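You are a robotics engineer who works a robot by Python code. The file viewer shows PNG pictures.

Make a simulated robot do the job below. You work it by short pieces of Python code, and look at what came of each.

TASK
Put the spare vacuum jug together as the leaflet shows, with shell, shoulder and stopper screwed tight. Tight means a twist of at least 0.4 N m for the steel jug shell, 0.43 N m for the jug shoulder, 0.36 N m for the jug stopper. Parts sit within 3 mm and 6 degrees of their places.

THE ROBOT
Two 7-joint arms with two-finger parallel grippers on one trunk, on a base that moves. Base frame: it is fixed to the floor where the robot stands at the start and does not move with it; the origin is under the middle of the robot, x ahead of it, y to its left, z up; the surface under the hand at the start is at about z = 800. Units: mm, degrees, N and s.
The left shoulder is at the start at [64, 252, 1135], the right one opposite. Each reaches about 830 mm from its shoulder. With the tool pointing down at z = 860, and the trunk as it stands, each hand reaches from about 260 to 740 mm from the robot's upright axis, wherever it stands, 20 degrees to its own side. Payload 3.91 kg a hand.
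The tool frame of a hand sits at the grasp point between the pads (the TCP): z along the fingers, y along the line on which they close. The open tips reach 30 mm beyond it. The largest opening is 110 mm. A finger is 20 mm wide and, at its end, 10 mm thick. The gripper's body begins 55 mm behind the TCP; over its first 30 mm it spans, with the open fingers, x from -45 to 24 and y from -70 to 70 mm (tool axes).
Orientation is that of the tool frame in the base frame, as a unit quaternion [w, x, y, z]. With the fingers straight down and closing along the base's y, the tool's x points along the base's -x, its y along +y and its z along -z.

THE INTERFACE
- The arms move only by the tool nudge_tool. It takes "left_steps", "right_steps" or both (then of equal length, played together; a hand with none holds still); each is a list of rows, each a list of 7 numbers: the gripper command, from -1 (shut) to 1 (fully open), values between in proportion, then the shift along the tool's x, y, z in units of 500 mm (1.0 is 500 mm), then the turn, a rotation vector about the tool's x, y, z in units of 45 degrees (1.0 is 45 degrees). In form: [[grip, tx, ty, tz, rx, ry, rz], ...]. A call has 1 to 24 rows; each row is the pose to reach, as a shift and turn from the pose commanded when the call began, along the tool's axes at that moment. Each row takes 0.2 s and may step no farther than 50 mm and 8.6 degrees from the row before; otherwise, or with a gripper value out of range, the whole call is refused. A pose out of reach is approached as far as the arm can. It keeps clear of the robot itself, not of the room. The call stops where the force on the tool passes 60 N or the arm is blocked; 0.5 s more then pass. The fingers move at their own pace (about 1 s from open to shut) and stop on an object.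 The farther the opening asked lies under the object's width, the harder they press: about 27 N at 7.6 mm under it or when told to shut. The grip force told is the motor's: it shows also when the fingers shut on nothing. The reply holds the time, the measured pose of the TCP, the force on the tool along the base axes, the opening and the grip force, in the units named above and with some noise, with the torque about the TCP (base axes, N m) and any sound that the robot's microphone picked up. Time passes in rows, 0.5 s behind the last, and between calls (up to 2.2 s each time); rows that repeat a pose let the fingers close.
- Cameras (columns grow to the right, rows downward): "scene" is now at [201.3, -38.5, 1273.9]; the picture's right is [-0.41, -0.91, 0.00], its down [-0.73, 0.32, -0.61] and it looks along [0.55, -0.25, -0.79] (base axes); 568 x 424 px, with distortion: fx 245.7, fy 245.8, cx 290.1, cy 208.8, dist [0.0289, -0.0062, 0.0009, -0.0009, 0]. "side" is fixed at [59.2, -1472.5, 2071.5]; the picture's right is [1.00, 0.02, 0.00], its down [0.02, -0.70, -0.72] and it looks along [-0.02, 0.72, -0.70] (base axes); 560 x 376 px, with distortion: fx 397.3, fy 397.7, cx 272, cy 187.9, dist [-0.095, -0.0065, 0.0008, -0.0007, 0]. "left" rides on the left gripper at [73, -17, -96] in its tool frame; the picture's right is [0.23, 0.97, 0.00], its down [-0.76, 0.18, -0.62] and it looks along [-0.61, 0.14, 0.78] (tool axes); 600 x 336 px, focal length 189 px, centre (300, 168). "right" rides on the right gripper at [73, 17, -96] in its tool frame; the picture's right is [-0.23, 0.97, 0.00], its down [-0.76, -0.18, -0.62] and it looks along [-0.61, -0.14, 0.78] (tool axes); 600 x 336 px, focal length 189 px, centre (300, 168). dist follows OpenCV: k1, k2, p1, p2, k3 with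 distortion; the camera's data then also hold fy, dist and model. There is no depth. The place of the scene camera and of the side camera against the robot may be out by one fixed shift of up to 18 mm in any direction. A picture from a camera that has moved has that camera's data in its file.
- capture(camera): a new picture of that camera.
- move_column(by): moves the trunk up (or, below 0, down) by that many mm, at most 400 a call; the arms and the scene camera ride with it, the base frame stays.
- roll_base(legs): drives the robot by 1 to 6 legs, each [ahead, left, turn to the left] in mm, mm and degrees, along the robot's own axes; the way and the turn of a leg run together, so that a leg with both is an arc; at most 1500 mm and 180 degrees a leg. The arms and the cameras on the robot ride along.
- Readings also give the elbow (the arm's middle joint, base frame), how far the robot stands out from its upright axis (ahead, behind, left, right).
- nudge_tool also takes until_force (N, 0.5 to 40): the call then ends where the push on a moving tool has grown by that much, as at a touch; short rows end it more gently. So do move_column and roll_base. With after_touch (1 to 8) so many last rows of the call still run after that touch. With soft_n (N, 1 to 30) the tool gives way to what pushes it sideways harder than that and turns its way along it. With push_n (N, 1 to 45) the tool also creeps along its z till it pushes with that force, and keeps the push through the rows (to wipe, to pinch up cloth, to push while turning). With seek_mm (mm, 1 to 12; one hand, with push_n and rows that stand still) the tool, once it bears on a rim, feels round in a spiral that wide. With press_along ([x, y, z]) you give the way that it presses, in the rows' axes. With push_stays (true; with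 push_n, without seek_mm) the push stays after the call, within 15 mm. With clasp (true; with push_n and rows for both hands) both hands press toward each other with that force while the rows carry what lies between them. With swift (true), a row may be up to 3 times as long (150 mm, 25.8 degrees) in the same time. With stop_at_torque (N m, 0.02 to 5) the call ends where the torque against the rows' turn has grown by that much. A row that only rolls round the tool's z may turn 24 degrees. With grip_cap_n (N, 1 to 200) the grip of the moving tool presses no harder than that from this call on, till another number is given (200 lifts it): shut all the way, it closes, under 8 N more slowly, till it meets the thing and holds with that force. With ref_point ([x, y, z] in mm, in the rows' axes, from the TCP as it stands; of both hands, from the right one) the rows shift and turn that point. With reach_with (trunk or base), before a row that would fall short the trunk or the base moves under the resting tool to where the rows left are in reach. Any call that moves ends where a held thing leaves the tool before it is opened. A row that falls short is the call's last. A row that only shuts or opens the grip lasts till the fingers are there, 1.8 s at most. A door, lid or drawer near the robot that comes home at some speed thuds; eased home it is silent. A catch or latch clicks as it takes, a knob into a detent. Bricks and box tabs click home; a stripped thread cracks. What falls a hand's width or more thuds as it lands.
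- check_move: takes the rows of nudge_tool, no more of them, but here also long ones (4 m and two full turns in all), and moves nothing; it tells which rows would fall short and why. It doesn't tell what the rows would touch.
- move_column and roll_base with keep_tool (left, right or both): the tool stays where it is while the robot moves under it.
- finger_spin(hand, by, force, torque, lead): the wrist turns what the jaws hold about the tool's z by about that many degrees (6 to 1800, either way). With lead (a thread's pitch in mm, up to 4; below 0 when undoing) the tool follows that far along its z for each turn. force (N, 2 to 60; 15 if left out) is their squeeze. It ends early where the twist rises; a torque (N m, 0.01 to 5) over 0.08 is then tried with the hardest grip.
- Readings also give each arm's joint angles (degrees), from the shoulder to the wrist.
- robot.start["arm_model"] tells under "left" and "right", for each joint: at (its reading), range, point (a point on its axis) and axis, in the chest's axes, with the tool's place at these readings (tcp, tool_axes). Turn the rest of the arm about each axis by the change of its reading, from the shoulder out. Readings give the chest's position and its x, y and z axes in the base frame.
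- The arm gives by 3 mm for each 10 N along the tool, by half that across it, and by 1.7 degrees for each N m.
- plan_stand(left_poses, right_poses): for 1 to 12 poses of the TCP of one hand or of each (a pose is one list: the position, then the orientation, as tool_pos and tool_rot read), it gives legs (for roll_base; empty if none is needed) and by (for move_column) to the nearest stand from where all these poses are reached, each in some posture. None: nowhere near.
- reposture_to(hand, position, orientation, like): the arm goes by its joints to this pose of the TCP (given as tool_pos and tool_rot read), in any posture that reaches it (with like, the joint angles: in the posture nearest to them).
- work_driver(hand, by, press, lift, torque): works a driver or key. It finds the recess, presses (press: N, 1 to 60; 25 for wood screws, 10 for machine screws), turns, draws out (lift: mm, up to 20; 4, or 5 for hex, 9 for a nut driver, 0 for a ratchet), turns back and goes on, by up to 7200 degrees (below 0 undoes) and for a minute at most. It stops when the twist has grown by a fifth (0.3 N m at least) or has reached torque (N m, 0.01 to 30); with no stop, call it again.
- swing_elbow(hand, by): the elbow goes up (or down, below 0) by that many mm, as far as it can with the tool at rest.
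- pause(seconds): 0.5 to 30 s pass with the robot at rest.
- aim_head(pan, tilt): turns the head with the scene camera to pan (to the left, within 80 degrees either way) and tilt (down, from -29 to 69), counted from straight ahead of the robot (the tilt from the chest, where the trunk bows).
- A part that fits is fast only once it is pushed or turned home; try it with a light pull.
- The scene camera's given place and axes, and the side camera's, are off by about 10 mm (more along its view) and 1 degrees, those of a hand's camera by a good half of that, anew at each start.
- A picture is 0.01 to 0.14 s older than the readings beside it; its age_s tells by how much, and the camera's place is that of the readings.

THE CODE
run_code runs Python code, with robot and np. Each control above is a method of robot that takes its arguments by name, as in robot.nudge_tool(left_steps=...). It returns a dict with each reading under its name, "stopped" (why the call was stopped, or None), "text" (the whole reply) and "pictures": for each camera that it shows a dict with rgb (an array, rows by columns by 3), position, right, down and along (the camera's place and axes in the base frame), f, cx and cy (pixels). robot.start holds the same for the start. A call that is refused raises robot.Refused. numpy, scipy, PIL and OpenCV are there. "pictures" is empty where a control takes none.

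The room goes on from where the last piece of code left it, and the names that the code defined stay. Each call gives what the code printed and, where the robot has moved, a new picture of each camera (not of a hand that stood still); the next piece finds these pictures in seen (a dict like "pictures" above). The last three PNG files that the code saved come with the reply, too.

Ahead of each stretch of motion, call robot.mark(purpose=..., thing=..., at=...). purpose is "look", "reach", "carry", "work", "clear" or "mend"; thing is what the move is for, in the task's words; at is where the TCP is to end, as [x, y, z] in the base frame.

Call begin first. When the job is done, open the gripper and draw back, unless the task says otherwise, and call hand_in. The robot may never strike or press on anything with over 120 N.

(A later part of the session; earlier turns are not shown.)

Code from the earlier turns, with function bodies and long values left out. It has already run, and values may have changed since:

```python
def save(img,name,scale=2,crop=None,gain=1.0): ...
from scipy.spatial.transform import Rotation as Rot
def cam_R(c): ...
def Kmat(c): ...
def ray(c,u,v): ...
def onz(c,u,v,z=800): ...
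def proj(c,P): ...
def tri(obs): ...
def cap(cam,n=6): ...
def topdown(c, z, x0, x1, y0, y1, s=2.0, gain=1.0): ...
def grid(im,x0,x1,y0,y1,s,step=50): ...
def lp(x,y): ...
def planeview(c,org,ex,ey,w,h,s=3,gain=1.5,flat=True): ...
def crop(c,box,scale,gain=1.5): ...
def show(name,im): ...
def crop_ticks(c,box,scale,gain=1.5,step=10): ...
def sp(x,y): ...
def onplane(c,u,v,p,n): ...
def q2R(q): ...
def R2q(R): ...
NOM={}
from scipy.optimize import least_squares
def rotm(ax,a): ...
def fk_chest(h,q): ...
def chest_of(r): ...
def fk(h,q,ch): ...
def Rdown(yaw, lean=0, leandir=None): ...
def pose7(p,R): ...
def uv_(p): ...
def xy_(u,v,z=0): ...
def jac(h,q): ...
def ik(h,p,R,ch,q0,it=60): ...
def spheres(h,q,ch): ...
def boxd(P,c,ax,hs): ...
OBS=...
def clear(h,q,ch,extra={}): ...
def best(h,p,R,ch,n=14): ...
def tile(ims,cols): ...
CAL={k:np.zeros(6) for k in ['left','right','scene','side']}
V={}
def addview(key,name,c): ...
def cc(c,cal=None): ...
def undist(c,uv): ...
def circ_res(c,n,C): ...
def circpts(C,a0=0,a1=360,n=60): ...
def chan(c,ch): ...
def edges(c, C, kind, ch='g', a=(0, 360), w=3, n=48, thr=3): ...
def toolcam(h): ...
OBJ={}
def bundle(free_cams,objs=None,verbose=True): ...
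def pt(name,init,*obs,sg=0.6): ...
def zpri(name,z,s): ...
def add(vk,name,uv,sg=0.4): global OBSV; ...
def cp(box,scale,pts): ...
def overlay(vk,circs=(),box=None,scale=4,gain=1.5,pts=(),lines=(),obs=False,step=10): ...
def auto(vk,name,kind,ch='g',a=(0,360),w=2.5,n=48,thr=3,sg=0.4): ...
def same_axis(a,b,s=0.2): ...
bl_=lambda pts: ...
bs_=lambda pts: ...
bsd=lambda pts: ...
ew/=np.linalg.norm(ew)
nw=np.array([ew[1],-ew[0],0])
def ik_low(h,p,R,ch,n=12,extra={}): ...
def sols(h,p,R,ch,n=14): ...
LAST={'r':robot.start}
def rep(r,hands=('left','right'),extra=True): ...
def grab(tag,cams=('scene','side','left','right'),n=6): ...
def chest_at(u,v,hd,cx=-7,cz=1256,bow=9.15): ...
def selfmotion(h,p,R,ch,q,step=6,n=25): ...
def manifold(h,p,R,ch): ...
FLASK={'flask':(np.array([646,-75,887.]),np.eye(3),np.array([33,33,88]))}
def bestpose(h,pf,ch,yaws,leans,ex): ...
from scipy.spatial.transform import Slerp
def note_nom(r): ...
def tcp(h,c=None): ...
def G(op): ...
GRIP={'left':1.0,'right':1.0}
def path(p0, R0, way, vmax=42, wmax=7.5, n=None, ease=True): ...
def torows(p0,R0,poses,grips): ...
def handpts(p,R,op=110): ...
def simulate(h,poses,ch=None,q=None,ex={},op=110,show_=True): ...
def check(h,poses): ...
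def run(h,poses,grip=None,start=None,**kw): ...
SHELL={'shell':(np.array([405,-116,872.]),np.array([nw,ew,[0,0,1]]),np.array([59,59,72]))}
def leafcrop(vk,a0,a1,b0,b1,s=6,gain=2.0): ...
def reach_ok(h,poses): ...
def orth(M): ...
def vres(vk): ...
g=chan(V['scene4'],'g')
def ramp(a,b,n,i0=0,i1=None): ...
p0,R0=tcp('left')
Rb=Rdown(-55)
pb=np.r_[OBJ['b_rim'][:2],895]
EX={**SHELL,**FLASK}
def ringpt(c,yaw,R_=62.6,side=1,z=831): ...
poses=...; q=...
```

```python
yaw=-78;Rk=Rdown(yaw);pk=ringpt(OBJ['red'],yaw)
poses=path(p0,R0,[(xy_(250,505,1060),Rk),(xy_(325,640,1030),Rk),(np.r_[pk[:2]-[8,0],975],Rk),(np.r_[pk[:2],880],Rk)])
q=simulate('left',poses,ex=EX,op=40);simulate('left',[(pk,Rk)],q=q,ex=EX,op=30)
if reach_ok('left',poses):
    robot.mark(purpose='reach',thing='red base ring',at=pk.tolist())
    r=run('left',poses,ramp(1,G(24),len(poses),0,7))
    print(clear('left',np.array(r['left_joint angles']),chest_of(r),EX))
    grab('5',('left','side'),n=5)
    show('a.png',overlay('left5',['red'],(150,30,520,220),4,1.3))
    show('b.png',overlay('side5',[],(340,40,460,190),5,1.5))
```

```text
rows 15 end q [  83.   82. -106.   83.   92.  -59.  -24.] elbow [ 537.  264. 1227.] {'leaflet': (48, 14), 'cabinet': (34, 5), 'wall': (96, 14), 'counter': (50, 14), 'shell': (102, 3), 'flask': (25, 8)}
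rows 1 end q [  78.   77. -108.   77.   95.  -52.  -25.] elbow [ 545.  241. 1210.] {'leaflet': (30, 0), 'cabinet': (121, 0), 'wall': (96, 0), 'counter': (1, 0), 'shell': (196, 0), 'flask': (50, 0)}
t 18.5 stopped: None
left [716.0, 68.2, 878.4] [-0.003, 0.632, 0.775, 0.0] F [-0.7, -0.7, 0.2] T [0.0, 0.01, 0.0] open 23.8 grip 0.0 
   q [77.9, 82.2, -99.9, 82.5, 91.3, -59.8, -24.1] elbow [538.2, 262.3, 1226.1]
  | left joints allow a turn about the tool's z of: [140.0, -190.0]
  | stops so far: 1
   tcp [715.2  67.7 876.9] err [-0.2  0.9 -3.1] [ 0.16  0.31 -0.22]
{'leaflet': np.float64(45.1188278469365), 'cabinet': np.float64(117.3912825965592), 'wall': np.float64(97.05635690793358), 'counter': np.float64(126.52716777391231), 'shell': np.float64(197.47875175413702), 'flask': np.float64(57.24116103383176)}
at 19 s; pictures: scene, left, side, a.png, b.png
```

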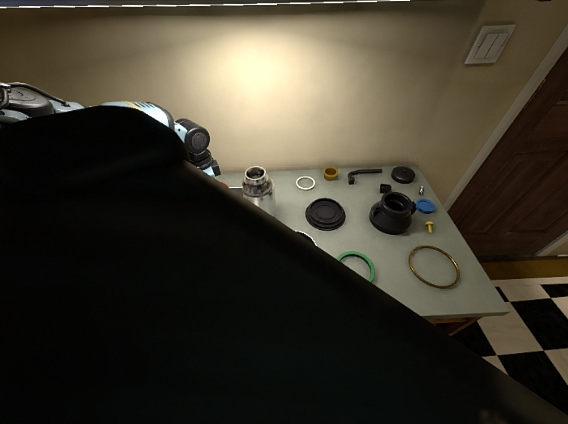

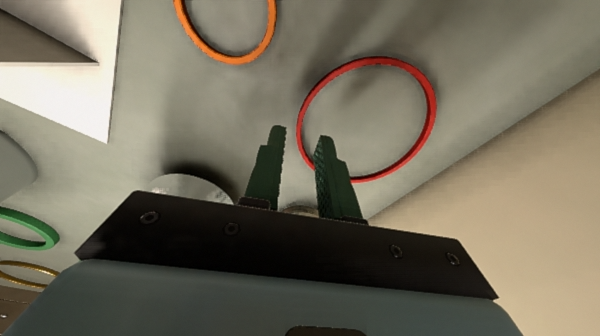

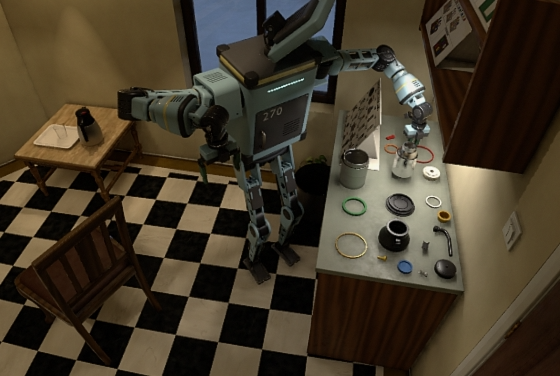

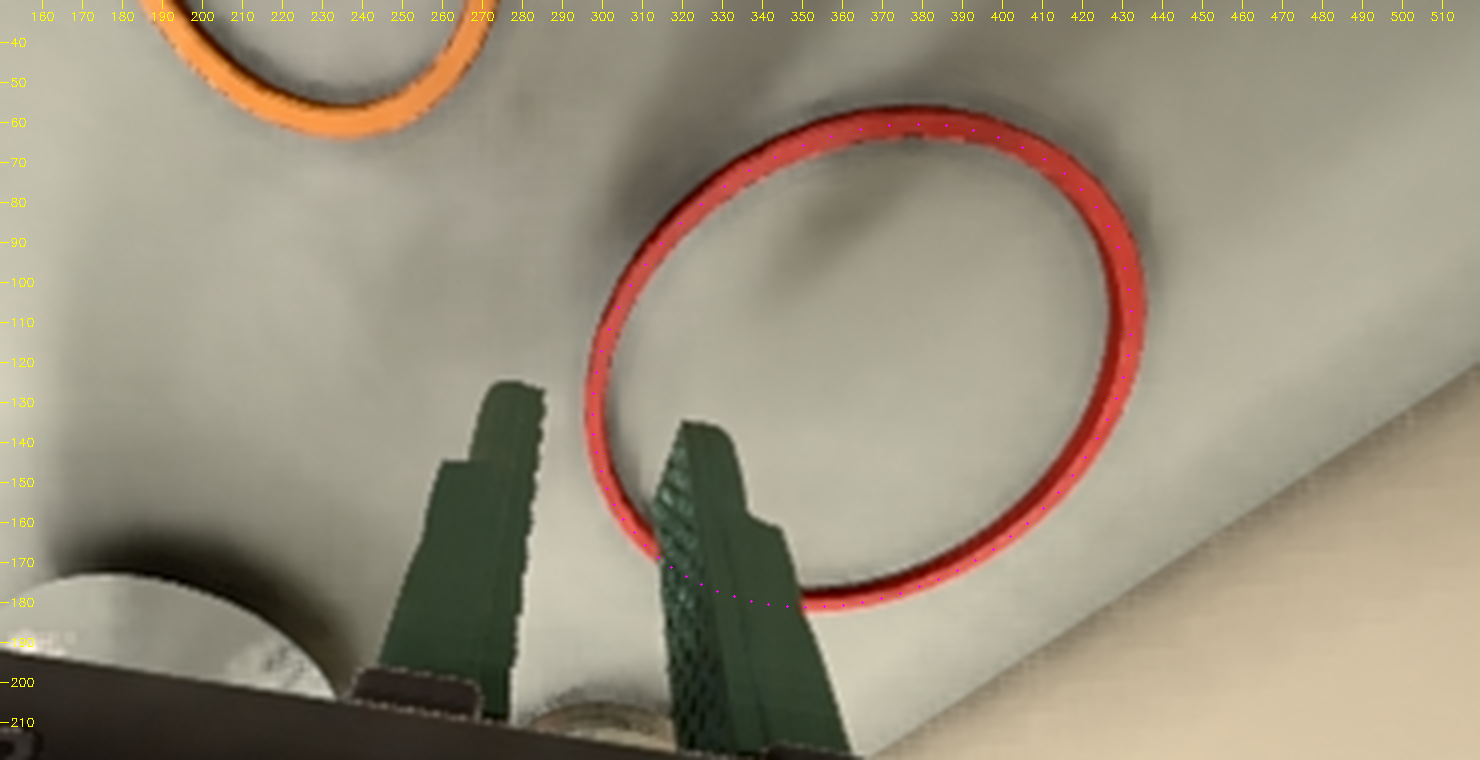

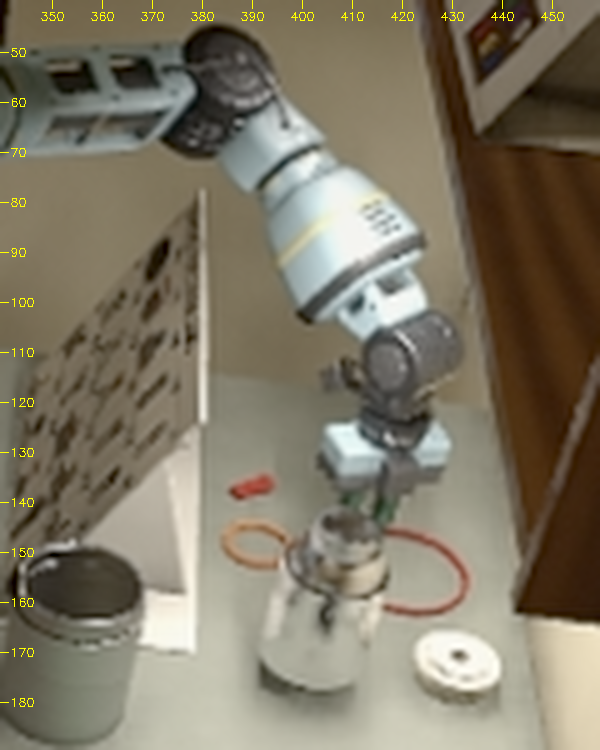

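```python
def sil_ring(vk,name,ch,P,w=2,thr=3,sign=1,mask=None,n=90,verbose=True,zp=None):
    # P=[cx,cy,z0,z1,ri,ro]; outer and inner silhouettes of a flat band; sign=+1 if band is brighter in ch
    c=cc(V[vk]);o=c['position'];P=np.array(P,float)
    for it in range(3):
        D=[]
        for zi,ri_,outer in [(2,5,True),(3,5,True),(2,4,False),(3,4,False)]:
            C=[P[0],P[1],P[zi],P[ri_]];uv=edges(c,C,'-' if outer==(sign>0) else '+',ch,w=w,n=n,thr=thr)
            if not len(uv): continue
            X=np.array([onz(c,u,v,P[zi]) for u,v in uv]);nr=(X[:,:2]-P[:2])/P[ri_];f=((o[:2]-X[:,:2])*nr).sum(1)
            keep=(f>3) if (zi==2)==outer else (f<-3)
            if not outer: keep=(f<-3) if zi==2 else (f>3)
            if mask is not None: keep&=np.array([mask(u,v) for u,v in uv])
            if keep.sum(): D.append((zi,ri_,undist(c,uv[keep])))
        def res(x): return np.concatenate([circ_res(c,n_,[x[0],x[1],x[zi],x[ri_]]) for zi,ri_,n_ in D]+[[(x[2]-zp[0])/zp[1]]] )
        s=least_squares(res,P,loss='soft_l1',f_scale=.3);P=s.x;w=1.5
    if verbose: print(name,P.round(2),'n',[len(d[2]) for d in D],'rms',np.sqrt(np.mean(s.fun**2)).round(2))
    return P
RED=sil_ring('left5','red','red',[776.6,79.8,800.5,807,61,64.5],zp=(800.5,.1),thr=6)
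ORG=sil_ring('left5','orange','red',[636.6,118,800.5,807,28,33],zp=(800.5,.1),thr=6,w=3)
auto('left5','red','ridge','red',w=3,thr=1)
tc=cc(toolcam('left'))
for px in [(545,388),(510,380),(483,400),(470,460),(440,462),(425,540),(380,665),(684,422),(733,445),(748,515),(782,528),(848,750)]:
    u_,v_=cp((150,30),4,[px])[0];print(px,onplane(tc,u_,v_,np.array([10,0,0]),np.array([1,0,0])).round(1))
```

```text
red [778.45  79.12 800.5  801.23  61.46  66.24] n [25, 52, 43, 27] rms 0.25
orange [635.   117.31 800.5  801.5   29.56  34.57] n [14, 31, 29, 16] rms 0.15
(545, 388) [ 10.  -12.1  30.5]
(510, 380) [ 10.  -18.4  30.6]
(483, 400) [ 10.  -22.   21.3]
(470, 460) [ 10.  -21.5   2.6]
(440, 462) [ 10.  -25.6   0.5]
(425, 540) [ 10.  -24.4 -17.6]
(380, 665) [ 10. -25. -39.]
(684, 422) [10.  13.6 29.2]
(733, 445) [10.  22.4 24.6]
(748, 515) [10.  21.9  3.1]
(782, 528) [10.  27.2  1.4]
(848, 750) [ 10.   27.1 -40.3]
at 19 s; pictures: none, as the robot has not moved
```

```python
_chan=chan
def chan(c,ch):
    f=c.get('rgbf',c['rgb']).astype(float)
    if ch in 'RGB': return f[...,'RGB'.index(ch)]
    return _chan(c,ch)
RED=sil_ring('left5','red','G',[776.6,79.8,800.5,806,61,64.5],zp=(800.5,.1),thr=6,sign=-1,mask=lambda u,v:not(305<u<355 and v>150))
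ORG=sil_ring('left5','orange','B',[636.6,118,800.5,805,28,33],zp=(800.5,.1),thr=6,w=3,sign=-1)
def band(P): return [[P[0],P[1],z,r_] for z in P[2:4] for r_ in P[4:6]]
show('a.png',overlay('left5',band(RED),(285,45,445,195),6,1.3))
```

```text
red [775.57  81.17 800.5  806.29  59.4   64.16] n [25, 48, 45, 26] rms 0.2
orange [636.26 117.84 800.5  805.28  28.61  34.03] n [14, 31, 29, 15] rms 0.38
at 19 s; pictures: a.png
```

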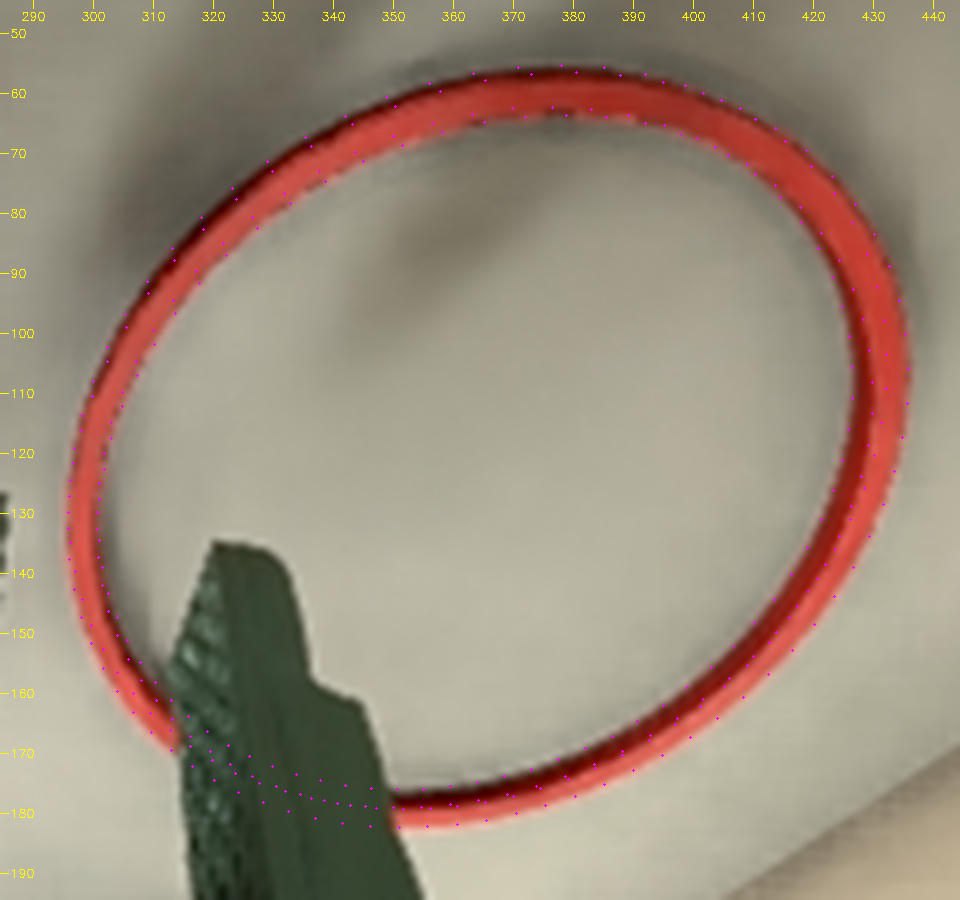

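```python
def line(p0,R0,p1,R1=None,step=8,n=None):
    R1=R0 if R1 is None else R1
    n=n or max(1,int(np.ceil(np.linalg.norm(np.array(p1)-p0)/step)))
    sl=Slerp([0,1],Rot.from_matrix([R0,R1]))
    return [(p0+(np.array(p1)-p0)*t,sl(t).as_matrix()) for t in np.arange(1,n+1)/n]
pk=ringpt([775.9,80.9],yaw,61.5,z=826)
p0,R0=tcp('left')
poses=line(p0,R0,np.r_[pk[:2],845],Rk,n=3)+line(np.r_[pk[:2],845],Rk,pk,step=2.5)
r=run('left',poses,until_force=3)
```

```text
t 22.1 stopped: stopped in row 11 (left hand): the force on the tool changed by as much as was asked; the commanded pose now lies on the row's line, as far along as the tool got
left [716.8, 67.2, 831.4] [0.001, 0.629, 0.778, 0.002] F [0.8, -1.1, -1.2] T [0.0, -0.01, -0.01] open 23.8 grip 0.0 
   q [78.0, 77.6, -108.2, 77.3, 94.2, -51.2, -24.7] elbow [547.6, 241.8, 1209.3]
  | left joints allow a turn about the tool's z of: [140.0, -190.0]
  | stops so far: 1
  | stopped in row 11 (left hand): the force on the tool changed by as much as was asked; the commanded pose now lies on the row's line, as far along as the tool got
   tcp [714.3  66.7 829.7] err [-1.5 -1.4  3.7] [ 0.04 -0.28  0.18]
at 22 s; pictures: scene, left, side
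```

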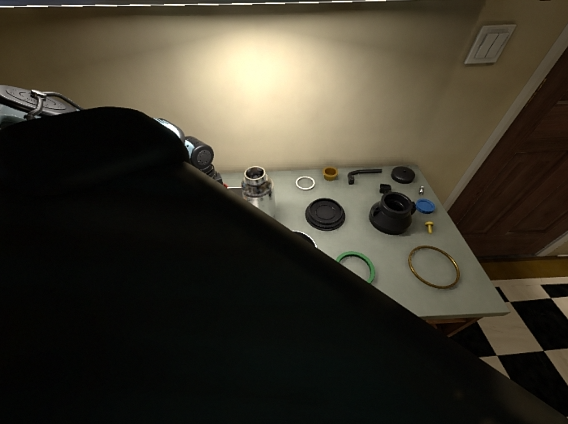

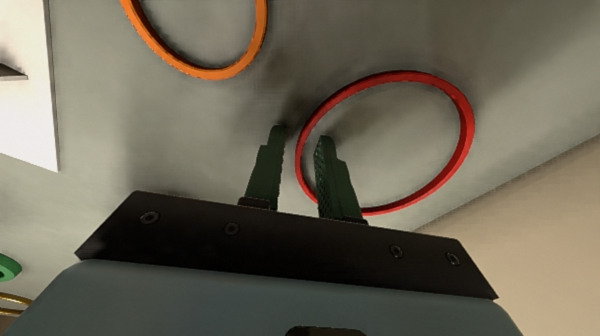

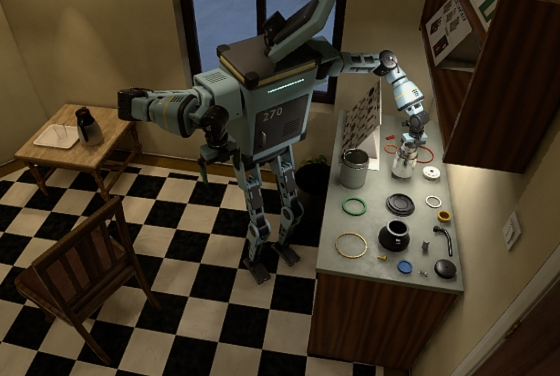

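```python
grab('6',('left',),n=4)
fmask=lambda u,v:not(240<u<365 and v>125 and not (290<u<313 and v<175))
P6=sil_ring('left6','red','G',[775.6,81.2,800,806,59.4,64.2],zp=(800.,.1),thr=6,sign=-1,mask=fmask,w=3)
P5=sil_ring('left5','red','G',[775.6,81.2,800,806,59.4,64.2],zp=(800.,.1),thr=6,sign=-1,mask=fmask,w=3)
p0,R0=tcp('left');pk=ringpt(P6,yaw,61.4,z=831.2);print(p0,pk)
robot.mark(purpose='reach',thing='red base ring',at=pk.tolist())
r=run('left',[(pk,Rk)]*3,[G(24),-1,-1])
```

```text
red [775.56  79.85 800.   806.4   59.59  64.34] n [26, 42, 40, 28] rms 0.24
red [775.83  80.99 800.   805.83  59.59  64.36] n [25, 48, 46, 26] rms 0.21
[714.29261444  66.697362   829.71161273] [715.50332641  67.08613472 831.2       ]
t 23.0 stopped: None
left [716.9, 68.1, 831.7] [0.001, 0.628, 0.778, -0.002] F [0.0, -0.1, 0.8] T [-0.01, 0.01, -0.01] open 3.9 grip 27.3 
   q [77.9, 77.6, -107.9, 76.7, 95.2, -51.5, -25.9] elbow [547.6, 241.8, 1209.3]
  | left joints allow a turn about the tool's z of: [140.0, -190.0]
  | stops so far: 1
   tcp [715.8  68.5 829.6] err [ 0.3  1.4 -1.6] [-0.22  0.07  0.24]
at 23 s; pictures: scene, left, side
```

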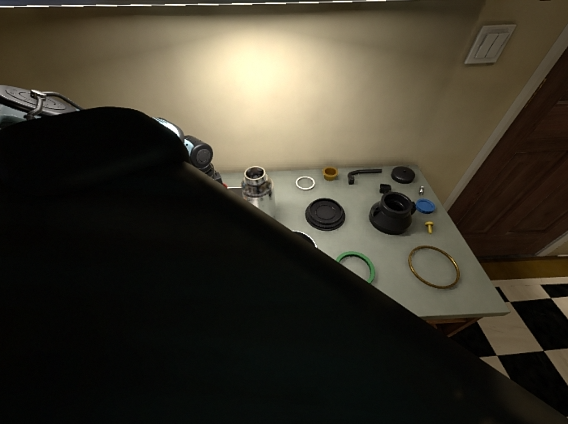

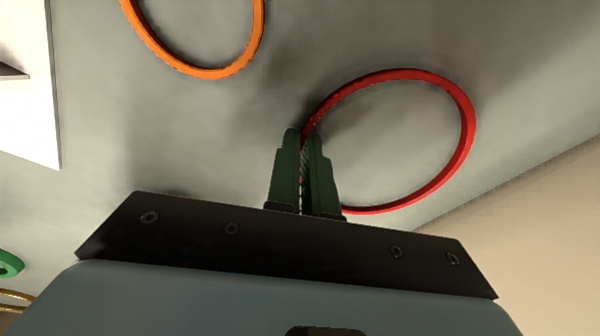

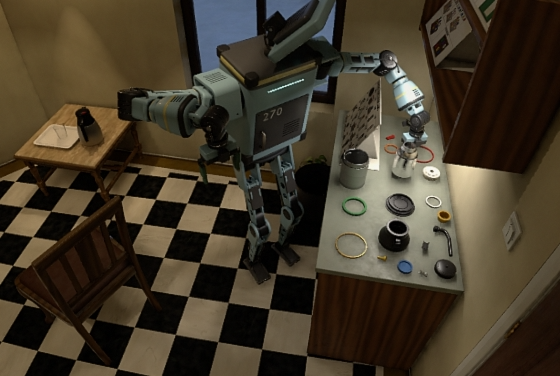

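```python
CMD={'left':None,'right':None};LOG=[]
def start_of(h): return CMD[h] if CMD[h] is not None else tcp(h)
def run(h,poses,grip=None,k=0.35,quiet=False,**kw):
    p0,R0=start_of(h)
    if grip is None: gs=[GRIP[h]]*len(poses)
    elif np.isscalar(grip): gs=[grip]*len(poses)
    else: gs=list(grip)
    r=robot.nudge_tool(**{h+'_steps':torows(p0,R0,poses,gs)},**kw);LAST['r']=r
    p,R=tcp(h);pt_,Rt_=poses[-1]
    if r['stopped'] or any(x in kw for x in ('push_n','soft_n','seek_mm')):
        # commanded pose: nearest point on the planned path
        Ps=np.array([p0]+[x[0] for x in poses]);Rs=[R0]+[x[1] for x in poses];bst=None
        for i in range(len(poses)):
            sl=Slerp([0,1],Rot.from_matrix([Rs[i],Rs[i+1]]))
            for t in np.linspace(0,1,21):
                pp=Ps[i]+(Ps[i+1]-Ps[i])*t;RR=sl(t).as_matrix();d=np.linalg.norm(pp-p)+60*Rot.from_matrix(RR@R.T).magnitude()
                if bst is None or d<bst[0]: bst=(d,pp,RR,i)
        CMD[h]=(bst[1],bst[2]) if (bst[0]<3.5 and 'on the row' in r['text']) else (p,R)
        GRIP[h]=gs[min(bst[3],len(gs)-1)] if r['stopped'] else gs[-1]
    else:
        GRIP[h]=gs[-1];CMD[h]=(pt_+k*(p-pt_),Rot.from_rotvec(k*Rot.from_matrix(R@Rt_.T).as_rotvec()).as_matrix()@Rt_)
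    rd=np.array(r[h+'_tool_pos']);LOG.append((h,pt_,p,rd))
    known=('time','left_','right_','trunk','robot x','stands','chest','head','stops so')
    print('t',r['time'],h,'tcp',p.round(1),'err',(p-pt_).round(1),np.degrees(Rot.from_matrix(R@Rt_.T).as_rotvec()).round(1),'rd-cam',(rd-p).round(1))
    print('  F',r[h+'_ft_force'],'T',r[h+'_wrist_torque'],'open',r[h+'_opening'],'grip',r[h+'_grip_force'],'q',np.round(r[h+'_joint angles']).astype(int).tolist(),'elbow',np.round(r[h+'_elbow']).astype(int).tolist())
    for ln in r['text'].split('\n'):
        if not ln.startswith(known): print('  |',ln)
    return r
CMD['left']=(np.array([715.5,67.6,830.6]),Rk)
p0,R0=CMD['left']
Rt_=Rk@rotm([1,0,0],np.radians(9.0))
RINGC=np.array([0,61.4,30.])
def tcp_for(c,R,loc): return np.array(c,float)-R@loc
ph=tcp_for([596.5+2.5,-274.1+.5,845],Rt_,RINGC);print(ph)
poses=path(p0,R0,[(p0+[0,0,45],Rk),(np.r_[p0[:2]-[8,0],985],Rk),(xy_(318,640,1035),Rk),(xy_(285,500,1030),Rk),(ph+[0,8,70],Rt_),(ph,Rt_)],vmax=40)
q=simulate('left',poses,ex=EX,op=5);simulate('left',[(ph-[0,0,28],Rt_)],q=q,ex=EX,op=5)
print([round(min(boxd(p+R@(RINGC+[64*np.cos(a),64*np.sin(a),0]),*FLASK['flask']) for a in np.arange(0,6.3,.3))) for p,R in poses])
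```

```text
[ 544.27163409 -285.23287328  884.23572637]
rows 18 end q [ 83.  37. -95.  70.  92. -70.   8.] elbow [ 536.   11. 1172.] {'leaflet': (38, 0), 'cabinet': (37, 7), 'wall': (96, 1), 'counter': (24, 0), 'shell': (53, 17), 'flask': (28, 9)}
rows 1 end q [ 80.  35. -95.  66.  92. -68.   6.] elbow [ 530.    4. 1158.] {'leaflet': (26, 0), 'cabinet': (137, 0), 'wall': (185, 0), 'counter': (25, 0), 'shell': (46, 0), 'flask': (69, 0)}
[93, 92, 91, 89, 72, 40, 27, 30, 29, 28, 26, 19, 31, 63, 90, 99, 102, 102]
at 23 s; pictures: none, as the robot has not moved
```

```python
if reach_ok('left',poses):
    robot.mark(purpose='carry',thing='red base ring',at=(ph-[0,0,28]).tolist())
    r=run('left',poses)
    grab('7',('left','scene'),n=5)
    show('a.png',overlay('left7',['b_rim','b_seat','b_fl','b_t2'],(270,40,490,230),5,1.7))
```

```text
t 27.0 left tcp [ 545.2 -286.5  884.9] err [ 0.9 -1.2  0.6] [-0.3  0.4  0.2] rd-cam [ 0.6  2.3 -0.1]
  F [0.0, 0.1, 0.2] T [-0.01, 0.0, -0.02] open 3.9 grip 27.0 q [82, 37, -94, 70, 91, -71, 7] elbow [537, 11, 1171]
  | left joints allow a turn about the tool's z of: [180.0, -160.0]
at 27 s; pictures: scene, left, side, a.png
```

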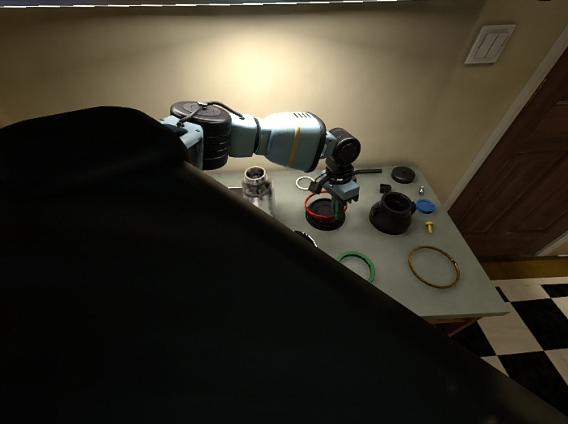

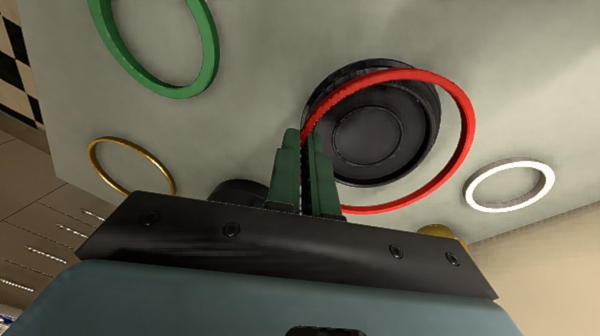

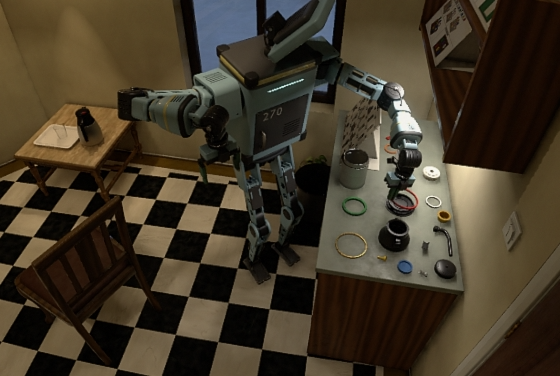

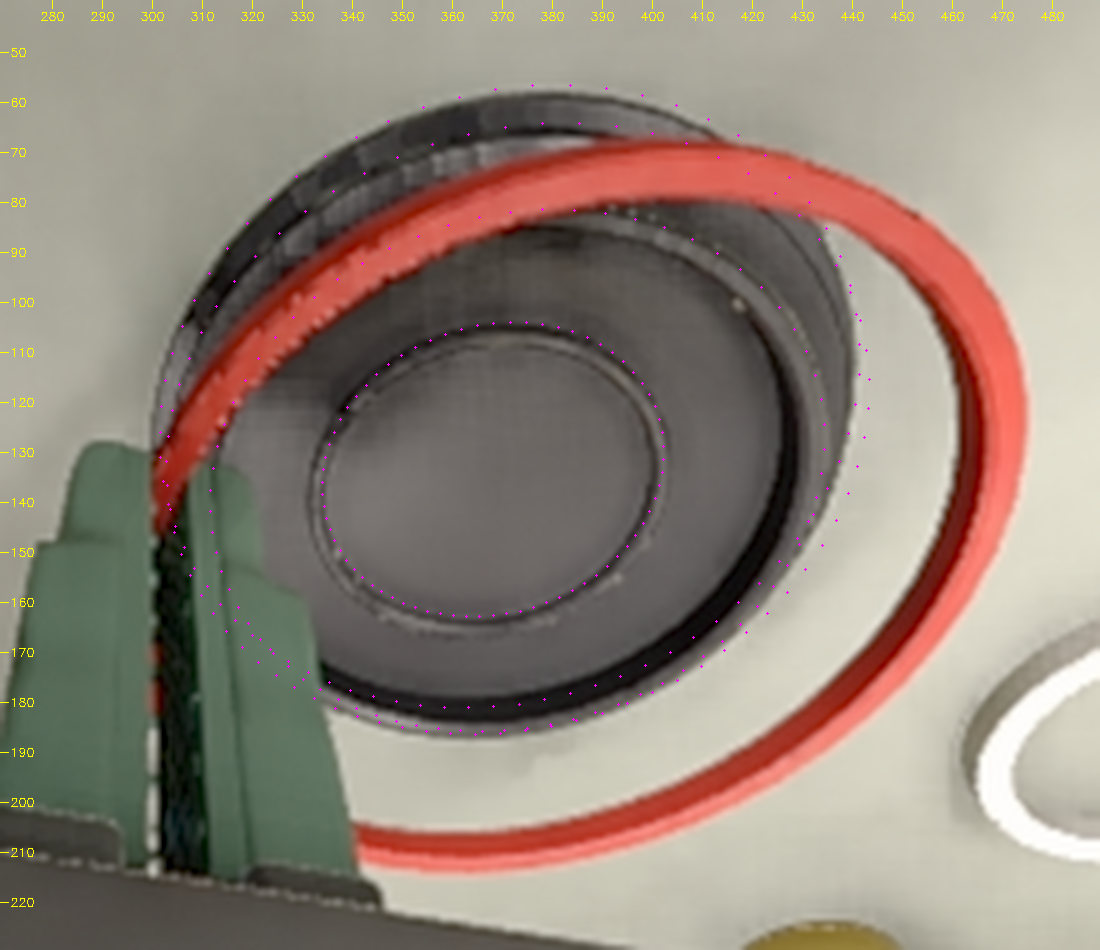

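```python
R00=Rdown(0)
def asview(vk,p,R,key=None):
    # same picture, camera placed as if the tool stood at (p,R)
    c=dict(V[vk]);h=c['name'];c['position']=np.array(p,float)+R@NOM[h][0];c['right'],c['down'],c['along']=NOM[h][1]@R.T
    key=key or vk+'t';V[key]=c;return key
def fitc(vk,specs,c0,free_z=(),it=3,w=3,verbose=True,mask=None,fixr=()):
    # specs: list of [z,r,kind,ch,(a0,a1),thr]; shared centre, radii free, z fixed unless listed
    c=cc(V[vk]);x=np.r_[c0[:2],[s[1] for s in specs],[s[0] for s in specs]].astype(float);n=len(specs);x00=x.copy()
    for k in range(it):
        D=[]
        for i,s in enumerate(specs):
            uv=edges(c,[x[0],x[1],x[2+n+i],x[2+i]],s[2],s[3],a=s[4],w=w if k==0 else 1.6,n=60,thr=s[5])
            if mask is not None and len(uv): uv=uv[np.array([mask(u,v) for u,v in uv])]
            D.append(undist(c,uv) if len(uv) else None)
        def res(y): return np.concatenate([circ_res(c,d,[y[0],y[1],y[2+n+i],y[2+i]]) for i,d in enumerate(D) if d is not None]+[[(y[2+n+i]-x00[2+n+i])/(5 if i in free_z else .01) for i in range(n)],[(y[2+i]-x00[2+i])/(.01 if i in fixr else 5) for i in range(n)]])
        s_=least_squares(res,x,loss='soft_l1',f_scale=.3);x=s_.x
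    if verbose: print(vk,'centre',x[:2].round(2),'r',x[2:2+n].round(2),'z',x[2+n:].round(2),'n',[0 if d is None else len(d) for d in D],'rms',np.sqrt(np.mean(s_.fun**2)).round(2))
    return x[:2],[[x[0],x[1],x[2+n+i],x[2+i]] for i in range(n)]
Pin=sil_ring(asview('left7',[0,0,0],R00),'red in hand','G',[0,61.4,-30,-24,59.6,64.3],zp=(-30.3,.5),thr=6,sign=-1,w=3,mask=lambda u,v:u>440 or (v>195 and u>345))
pc,Rc=CMD['left'];vk=asview('left7',pc,Rc,'left7c')
redm=chan(V['left7'],'red');from scipy.ndimage import maximum_filter
redm=maximum_filter(redm,5)
m=lambda u,v:redm[int(v),int(u)]<25 and not(u<338 and v>125 and (u<325 or v>150))
print(cc(V[vk])['position'])
cb_,Cs=fitc(vk,[[800,63.5,'+','g',(60,170),4],[824,52,'+','g',(-110,-10),4],[811.5,30,'valley','g',(0,360),1.5],[824,48.3,'+','g',(-120,20),3]],[596.5,-274.1],free_z=(2,),mask=m)
show('a.png',overlay(vk,Cs,(285,45,460,200),6,1.9))
```

```text
red in hand [ -1.43  62.22 -30.3  -23.79  59.46  63.91] n [41, 33] rms 0.14
[ 528.54462695 -215.44336273  978.72104667]
left7c centre [ 596.42 -274.98] r [64.15 50.75 30.57 50.82] z [800.   824.   810.14 824.  ] n [46, 46, 57, 46] rms 0.33
at 27 s; pictures: a.png
```

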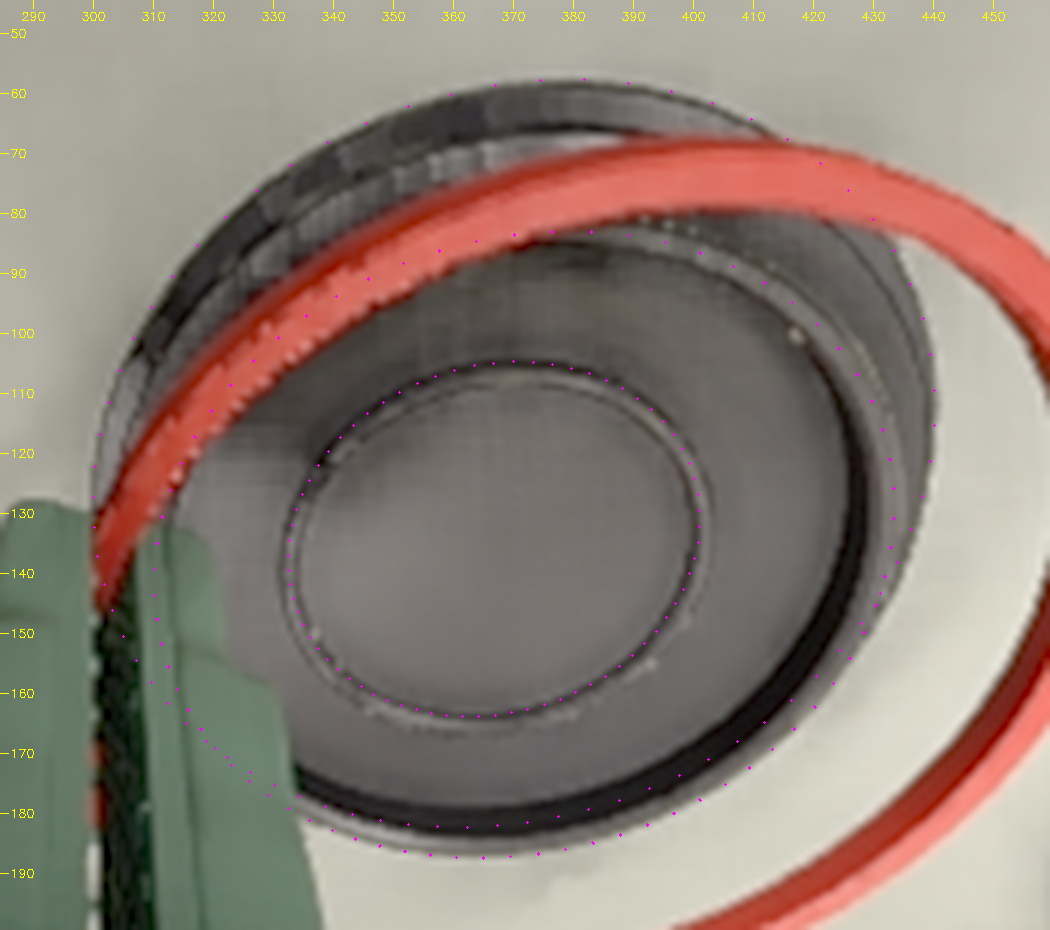

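```python
_chan2=chan
def chan(c,ch):
    f=c.get('rgbf',c['rgb']).astype(float)
    if ch=='nred': return 150*(f[...,0]-f[...,1])/(f.sum(2)+40)
    if ch=='lg': return 60*np.log(f.mean(2)+8)
    return _chan2(c,ch)
Pin=sil_ring('left7t','red in hand','nred',[0,61.4,-30,-24,59.6,64.3],zp=(-30.3,.3),thr=4,sign=1,w=3,mask=lambda u,v:not(u<345 and v>122))
cb_,Cs=fitc(vk,[[800,64,'+','lg',(60,170),4],[822,52,'+','g',(-110,-20),6],[822,48.5,'+','lg',(-110,10),5],[822,48.5,'+','lg',(50,130),3],[811,48.5,'-','lg',(-110,0),5],[811.5,30,'valley','lg',(-130,0),1.5],[811.5,31,'valley','lg',(50,170),1.5]],[596.4,-275],free_z=(1,2,3,4,5,6),mask=m,w=1.6)
for z in (820,821,822,823,824):
    fitc(vk,[[z,48.5,'+','lg',(-110,130),4]],[596.4,-275],mask=m,w=1.5)
```

```text
red in hand [ -0.42  63.28 -30.3  -25.54  59.12  64.79] n [15, 44, 35, 18] rms 0.38
left7c centre [ 596.72 -275.  ] r [64.14 53.63 48.38 49.15 49.73 29.92 31.45] z [800.   820.51 821.53 819.45 811.26 811.12 812.59] n [46, 44, 49, 45, 48, 57, 60] rms 0.21
left7c centre [ 596.91 -275.22] r [49.3] z [820.] n [49] rms 0.27
left7c centre [ 596.45 -274.86] r [49.] z [821.] n [49] rms 0.27
left7c centre [ 596.02 -274.49] r [48.69] z [822.] n [49] rms 0.27
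left7c centre [ 595.57 -274.1 ] r [48.4] z [823.] n [49] rms 0.26
left7c centre [ 595.15 -273.74] r [48.09] z [824.] n [49] rms 0.26
at 27 s; pictures: none, as the robot has not moved
```

```python
RINGC=np.array([0.5,62.0,30.3]);BASEC=np.array([596.55,-274.95]);far=np.r_[(Rk[:,1])[:2],0]
pa=tcp_for(np.r_[BASEC,815.8]+2.6*far,Rt_,RINGC);pb_=tcp_for(np.r_[BASEC,815.5]+0.2*far,Rt_,RINGC)
p0,R0=CMD['left']
poses=line(p0,R0,pa+[0,0,12],Rt_,n=3)+line(pa+[0,0,12],Rt_,pa,n=3)+line(pa,Rt_,pb_,n=2)
r=run('left',poses,until_force=4)
grab('8',('left','scene'),n=4)
show('a.png',tile([overlay('left8',[],(280,40,500,230),4,1.9),overlay('scene8',[],(295,180,360,240),12,1.9)],2))
```

```text
t 28.9 left tcp [ 542.6 -286.   856.2] err [1.  1.2 1.1] [-0.1 -0.1 -0. ] rd-cam [1.5 0.2 1.1]
  F [1.1, 0.2, 0.8] T [0.01, 0.0, -0.02] open 3.9 grip 27.3 q [79, 35, -94, 66, 90, -68, 6] elbow [530, 5, 1154]
  | left joints allow a turn about the tool's z of: [170.0, -160.0]
at 29 s; pictures: scene, left, side, a.png
```

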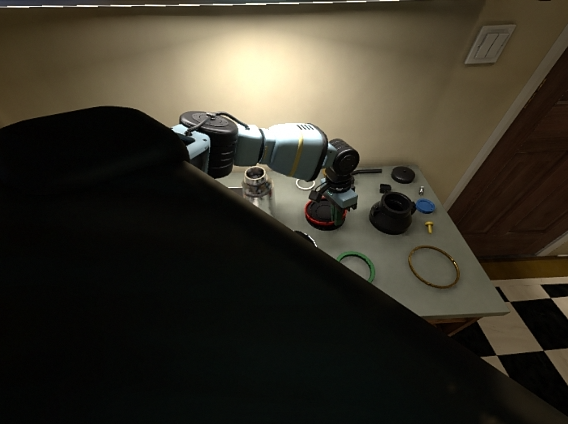

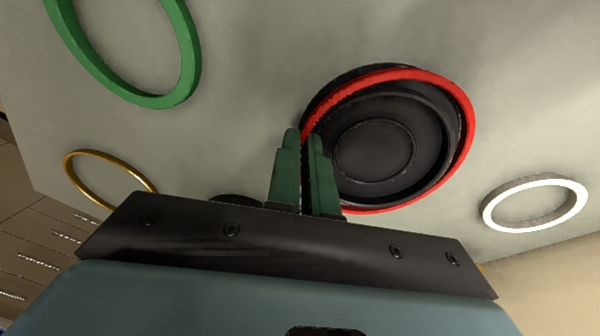

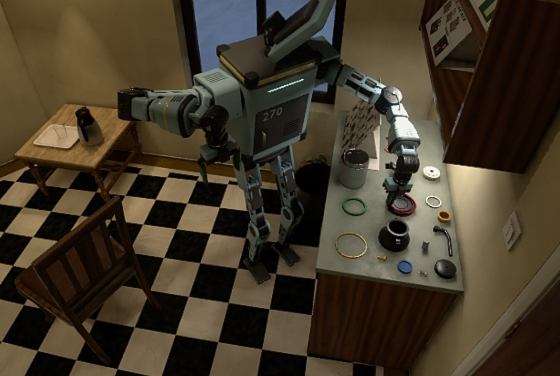

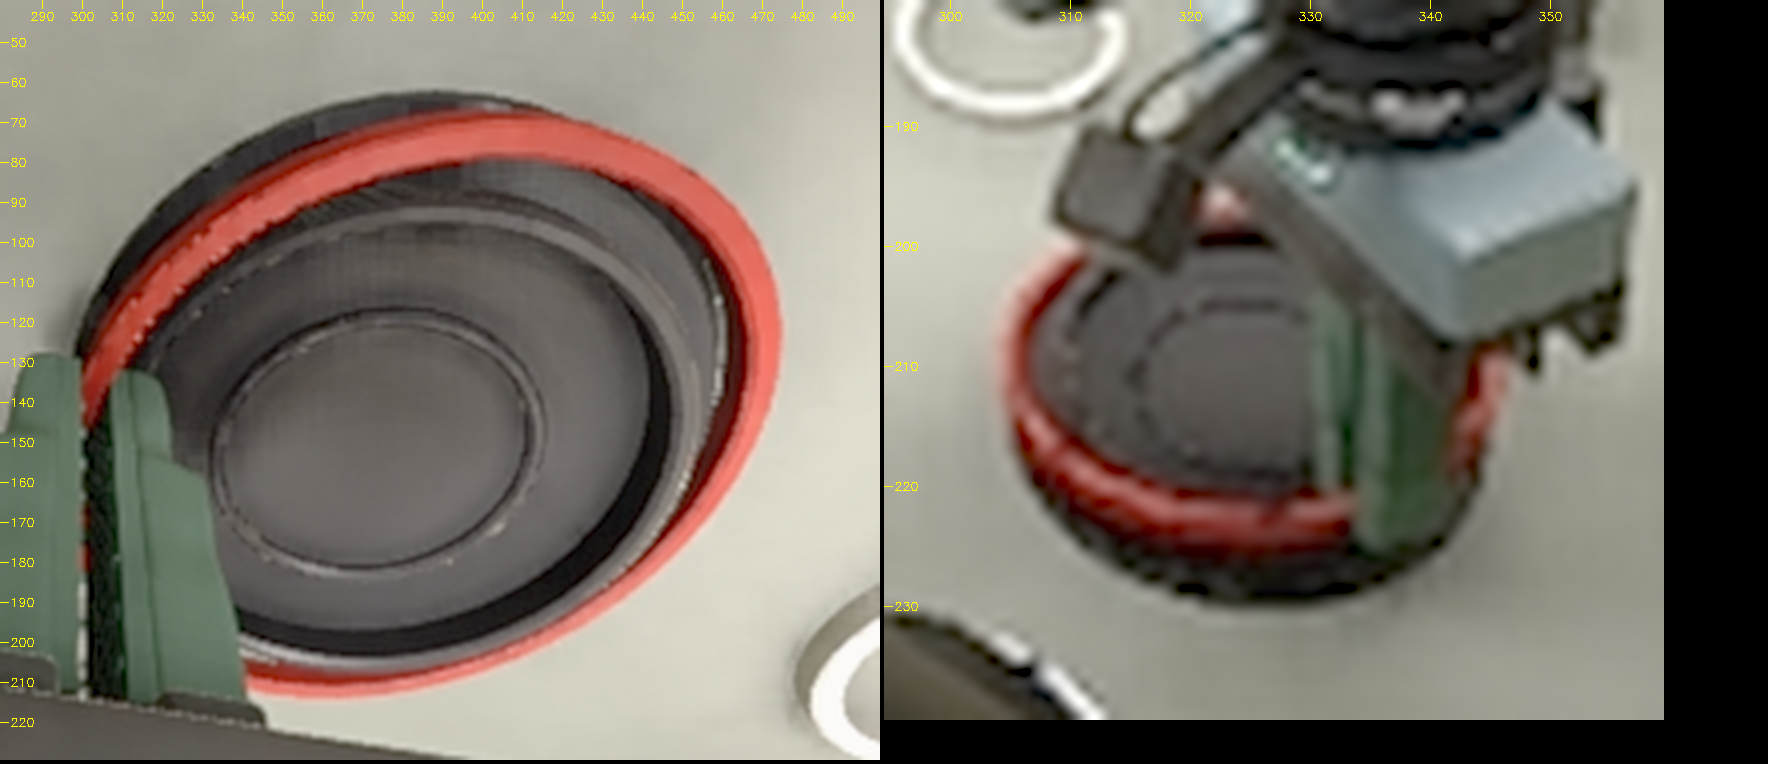

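```python
pc,Rc=CMD['left'];vk=asview('left8',pc,Rc,'left8c')
redm=maximum_filter(chan(V['left8'],'red'),5)
specs=[[800,64.1,'+','lg',(90,170),4],[821,49,'+','lg',(-110,130),4],[811.3,49.7,'-','lg',(-110,0),5],[811.1,29.9,'valley','lg',(-130,0),1.5],[812.6,31.45,'valley','lg',(50,170),1.5]]
cb_,Cs=fitc(vk,specs,BASEC,mask=m,w=2.5)
print('ring centre',(pc+Rc@RINGC).round(2),'offset along far',((pc+Rc@RINGC)[:2]-cb_)@far[:2],'side',((pc+Rc@RINGC)[:2]-cb_)@Rk[:2,0])
Pin=sil_ring(asview('left8',[0,0,0],R00),'red in hand','G',[0,61.4,-30,-24,59.6,64.3],zp=(-30.3,.5),thr=6,sign=-1,w=3,mask=lambda u,v:(u>466 and v<170) or (v>207 and u>345))
fitc(vk,[[812,59,'ridge','lg',(-10,40),2]],cb_,w=2.5,mask=m,it=1)
for z in (811,812,813): print(z,[round(np.linalg.norm(onz(cc(V[vk]),*cp((280,40),4,[p])[0],z)[:2]-cb_),1) for p in [(716,300),(722,370),(690,240),(640,195)]])
```

```text
left8c centre [ 594.73 -274.54] r [63.7  48.64 49.48 29.83 31.1 ] z [800.  821.  811.3 811.1 812.6] n [48, 55, 49, 56, 60] rms 0.25
ring centre [ 597.12 -274.52  815.92] offset along far 2.3443516362653845 side -0.4700484517371529
red in hand [ 13.86  78.87 -30.3  -49.05  43.13  77.94] n [23, 3] rms 0.11
left8c centre [ 586.24 -276.65] r [66.33] z [812.] n [30] rms 0.4
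811 [np.float64(60.2), np.float64(60.0), np.float64(60.4), np.float64(59.6)]
812 [np.float64(59.9), np.float64(59.5), np.float64(60.2), np.float64(59.6)]
813 [np.float64(59.6), np.float64(59.1), np.float64(60.1), np.float64(59.5)]
at 29 s; pictures: none, as the robot has not moved
```

```python
p1=pc-2.2*far+[0,0,-1.5]+0.4*Rk[:,0]
poses=[(p1,Rc)]*2+[(p1,Rc)]*2+[(p1+[0,0,6],Rc),(p1+[0,0,20],Rc)]
r=run('left',poses,[-1,-1,G(14),G(14),G(14),G(14)])
grab('9',('left','scene'),n=4)
show('a.png',tile([overlay('left9',[],(280,40,500,230),4,1.9),overlay('scene9',[],(295,180,360,240),12,1.9)],2))
```

```text
t 31.0 left tcp [ 540.4 -287.5  874.5] err [ 0.7 -0.7  0.5] [-0.1 -0.3  0.1] rd-cam [ 1.8 -0.1  1. ]
  F [-0.9, -0.4, -0.3] T [0.01, 0.03, 0.0] open 13.9 grip 0.1 q [80, 36, -93, 69, 90, -70, 8] elbow [532, 11, 1162]
  | left joints allow a turn about the tool's z of: [180.0, -160.0]
at 31 s; pictures: scene, left, side, a.png
```

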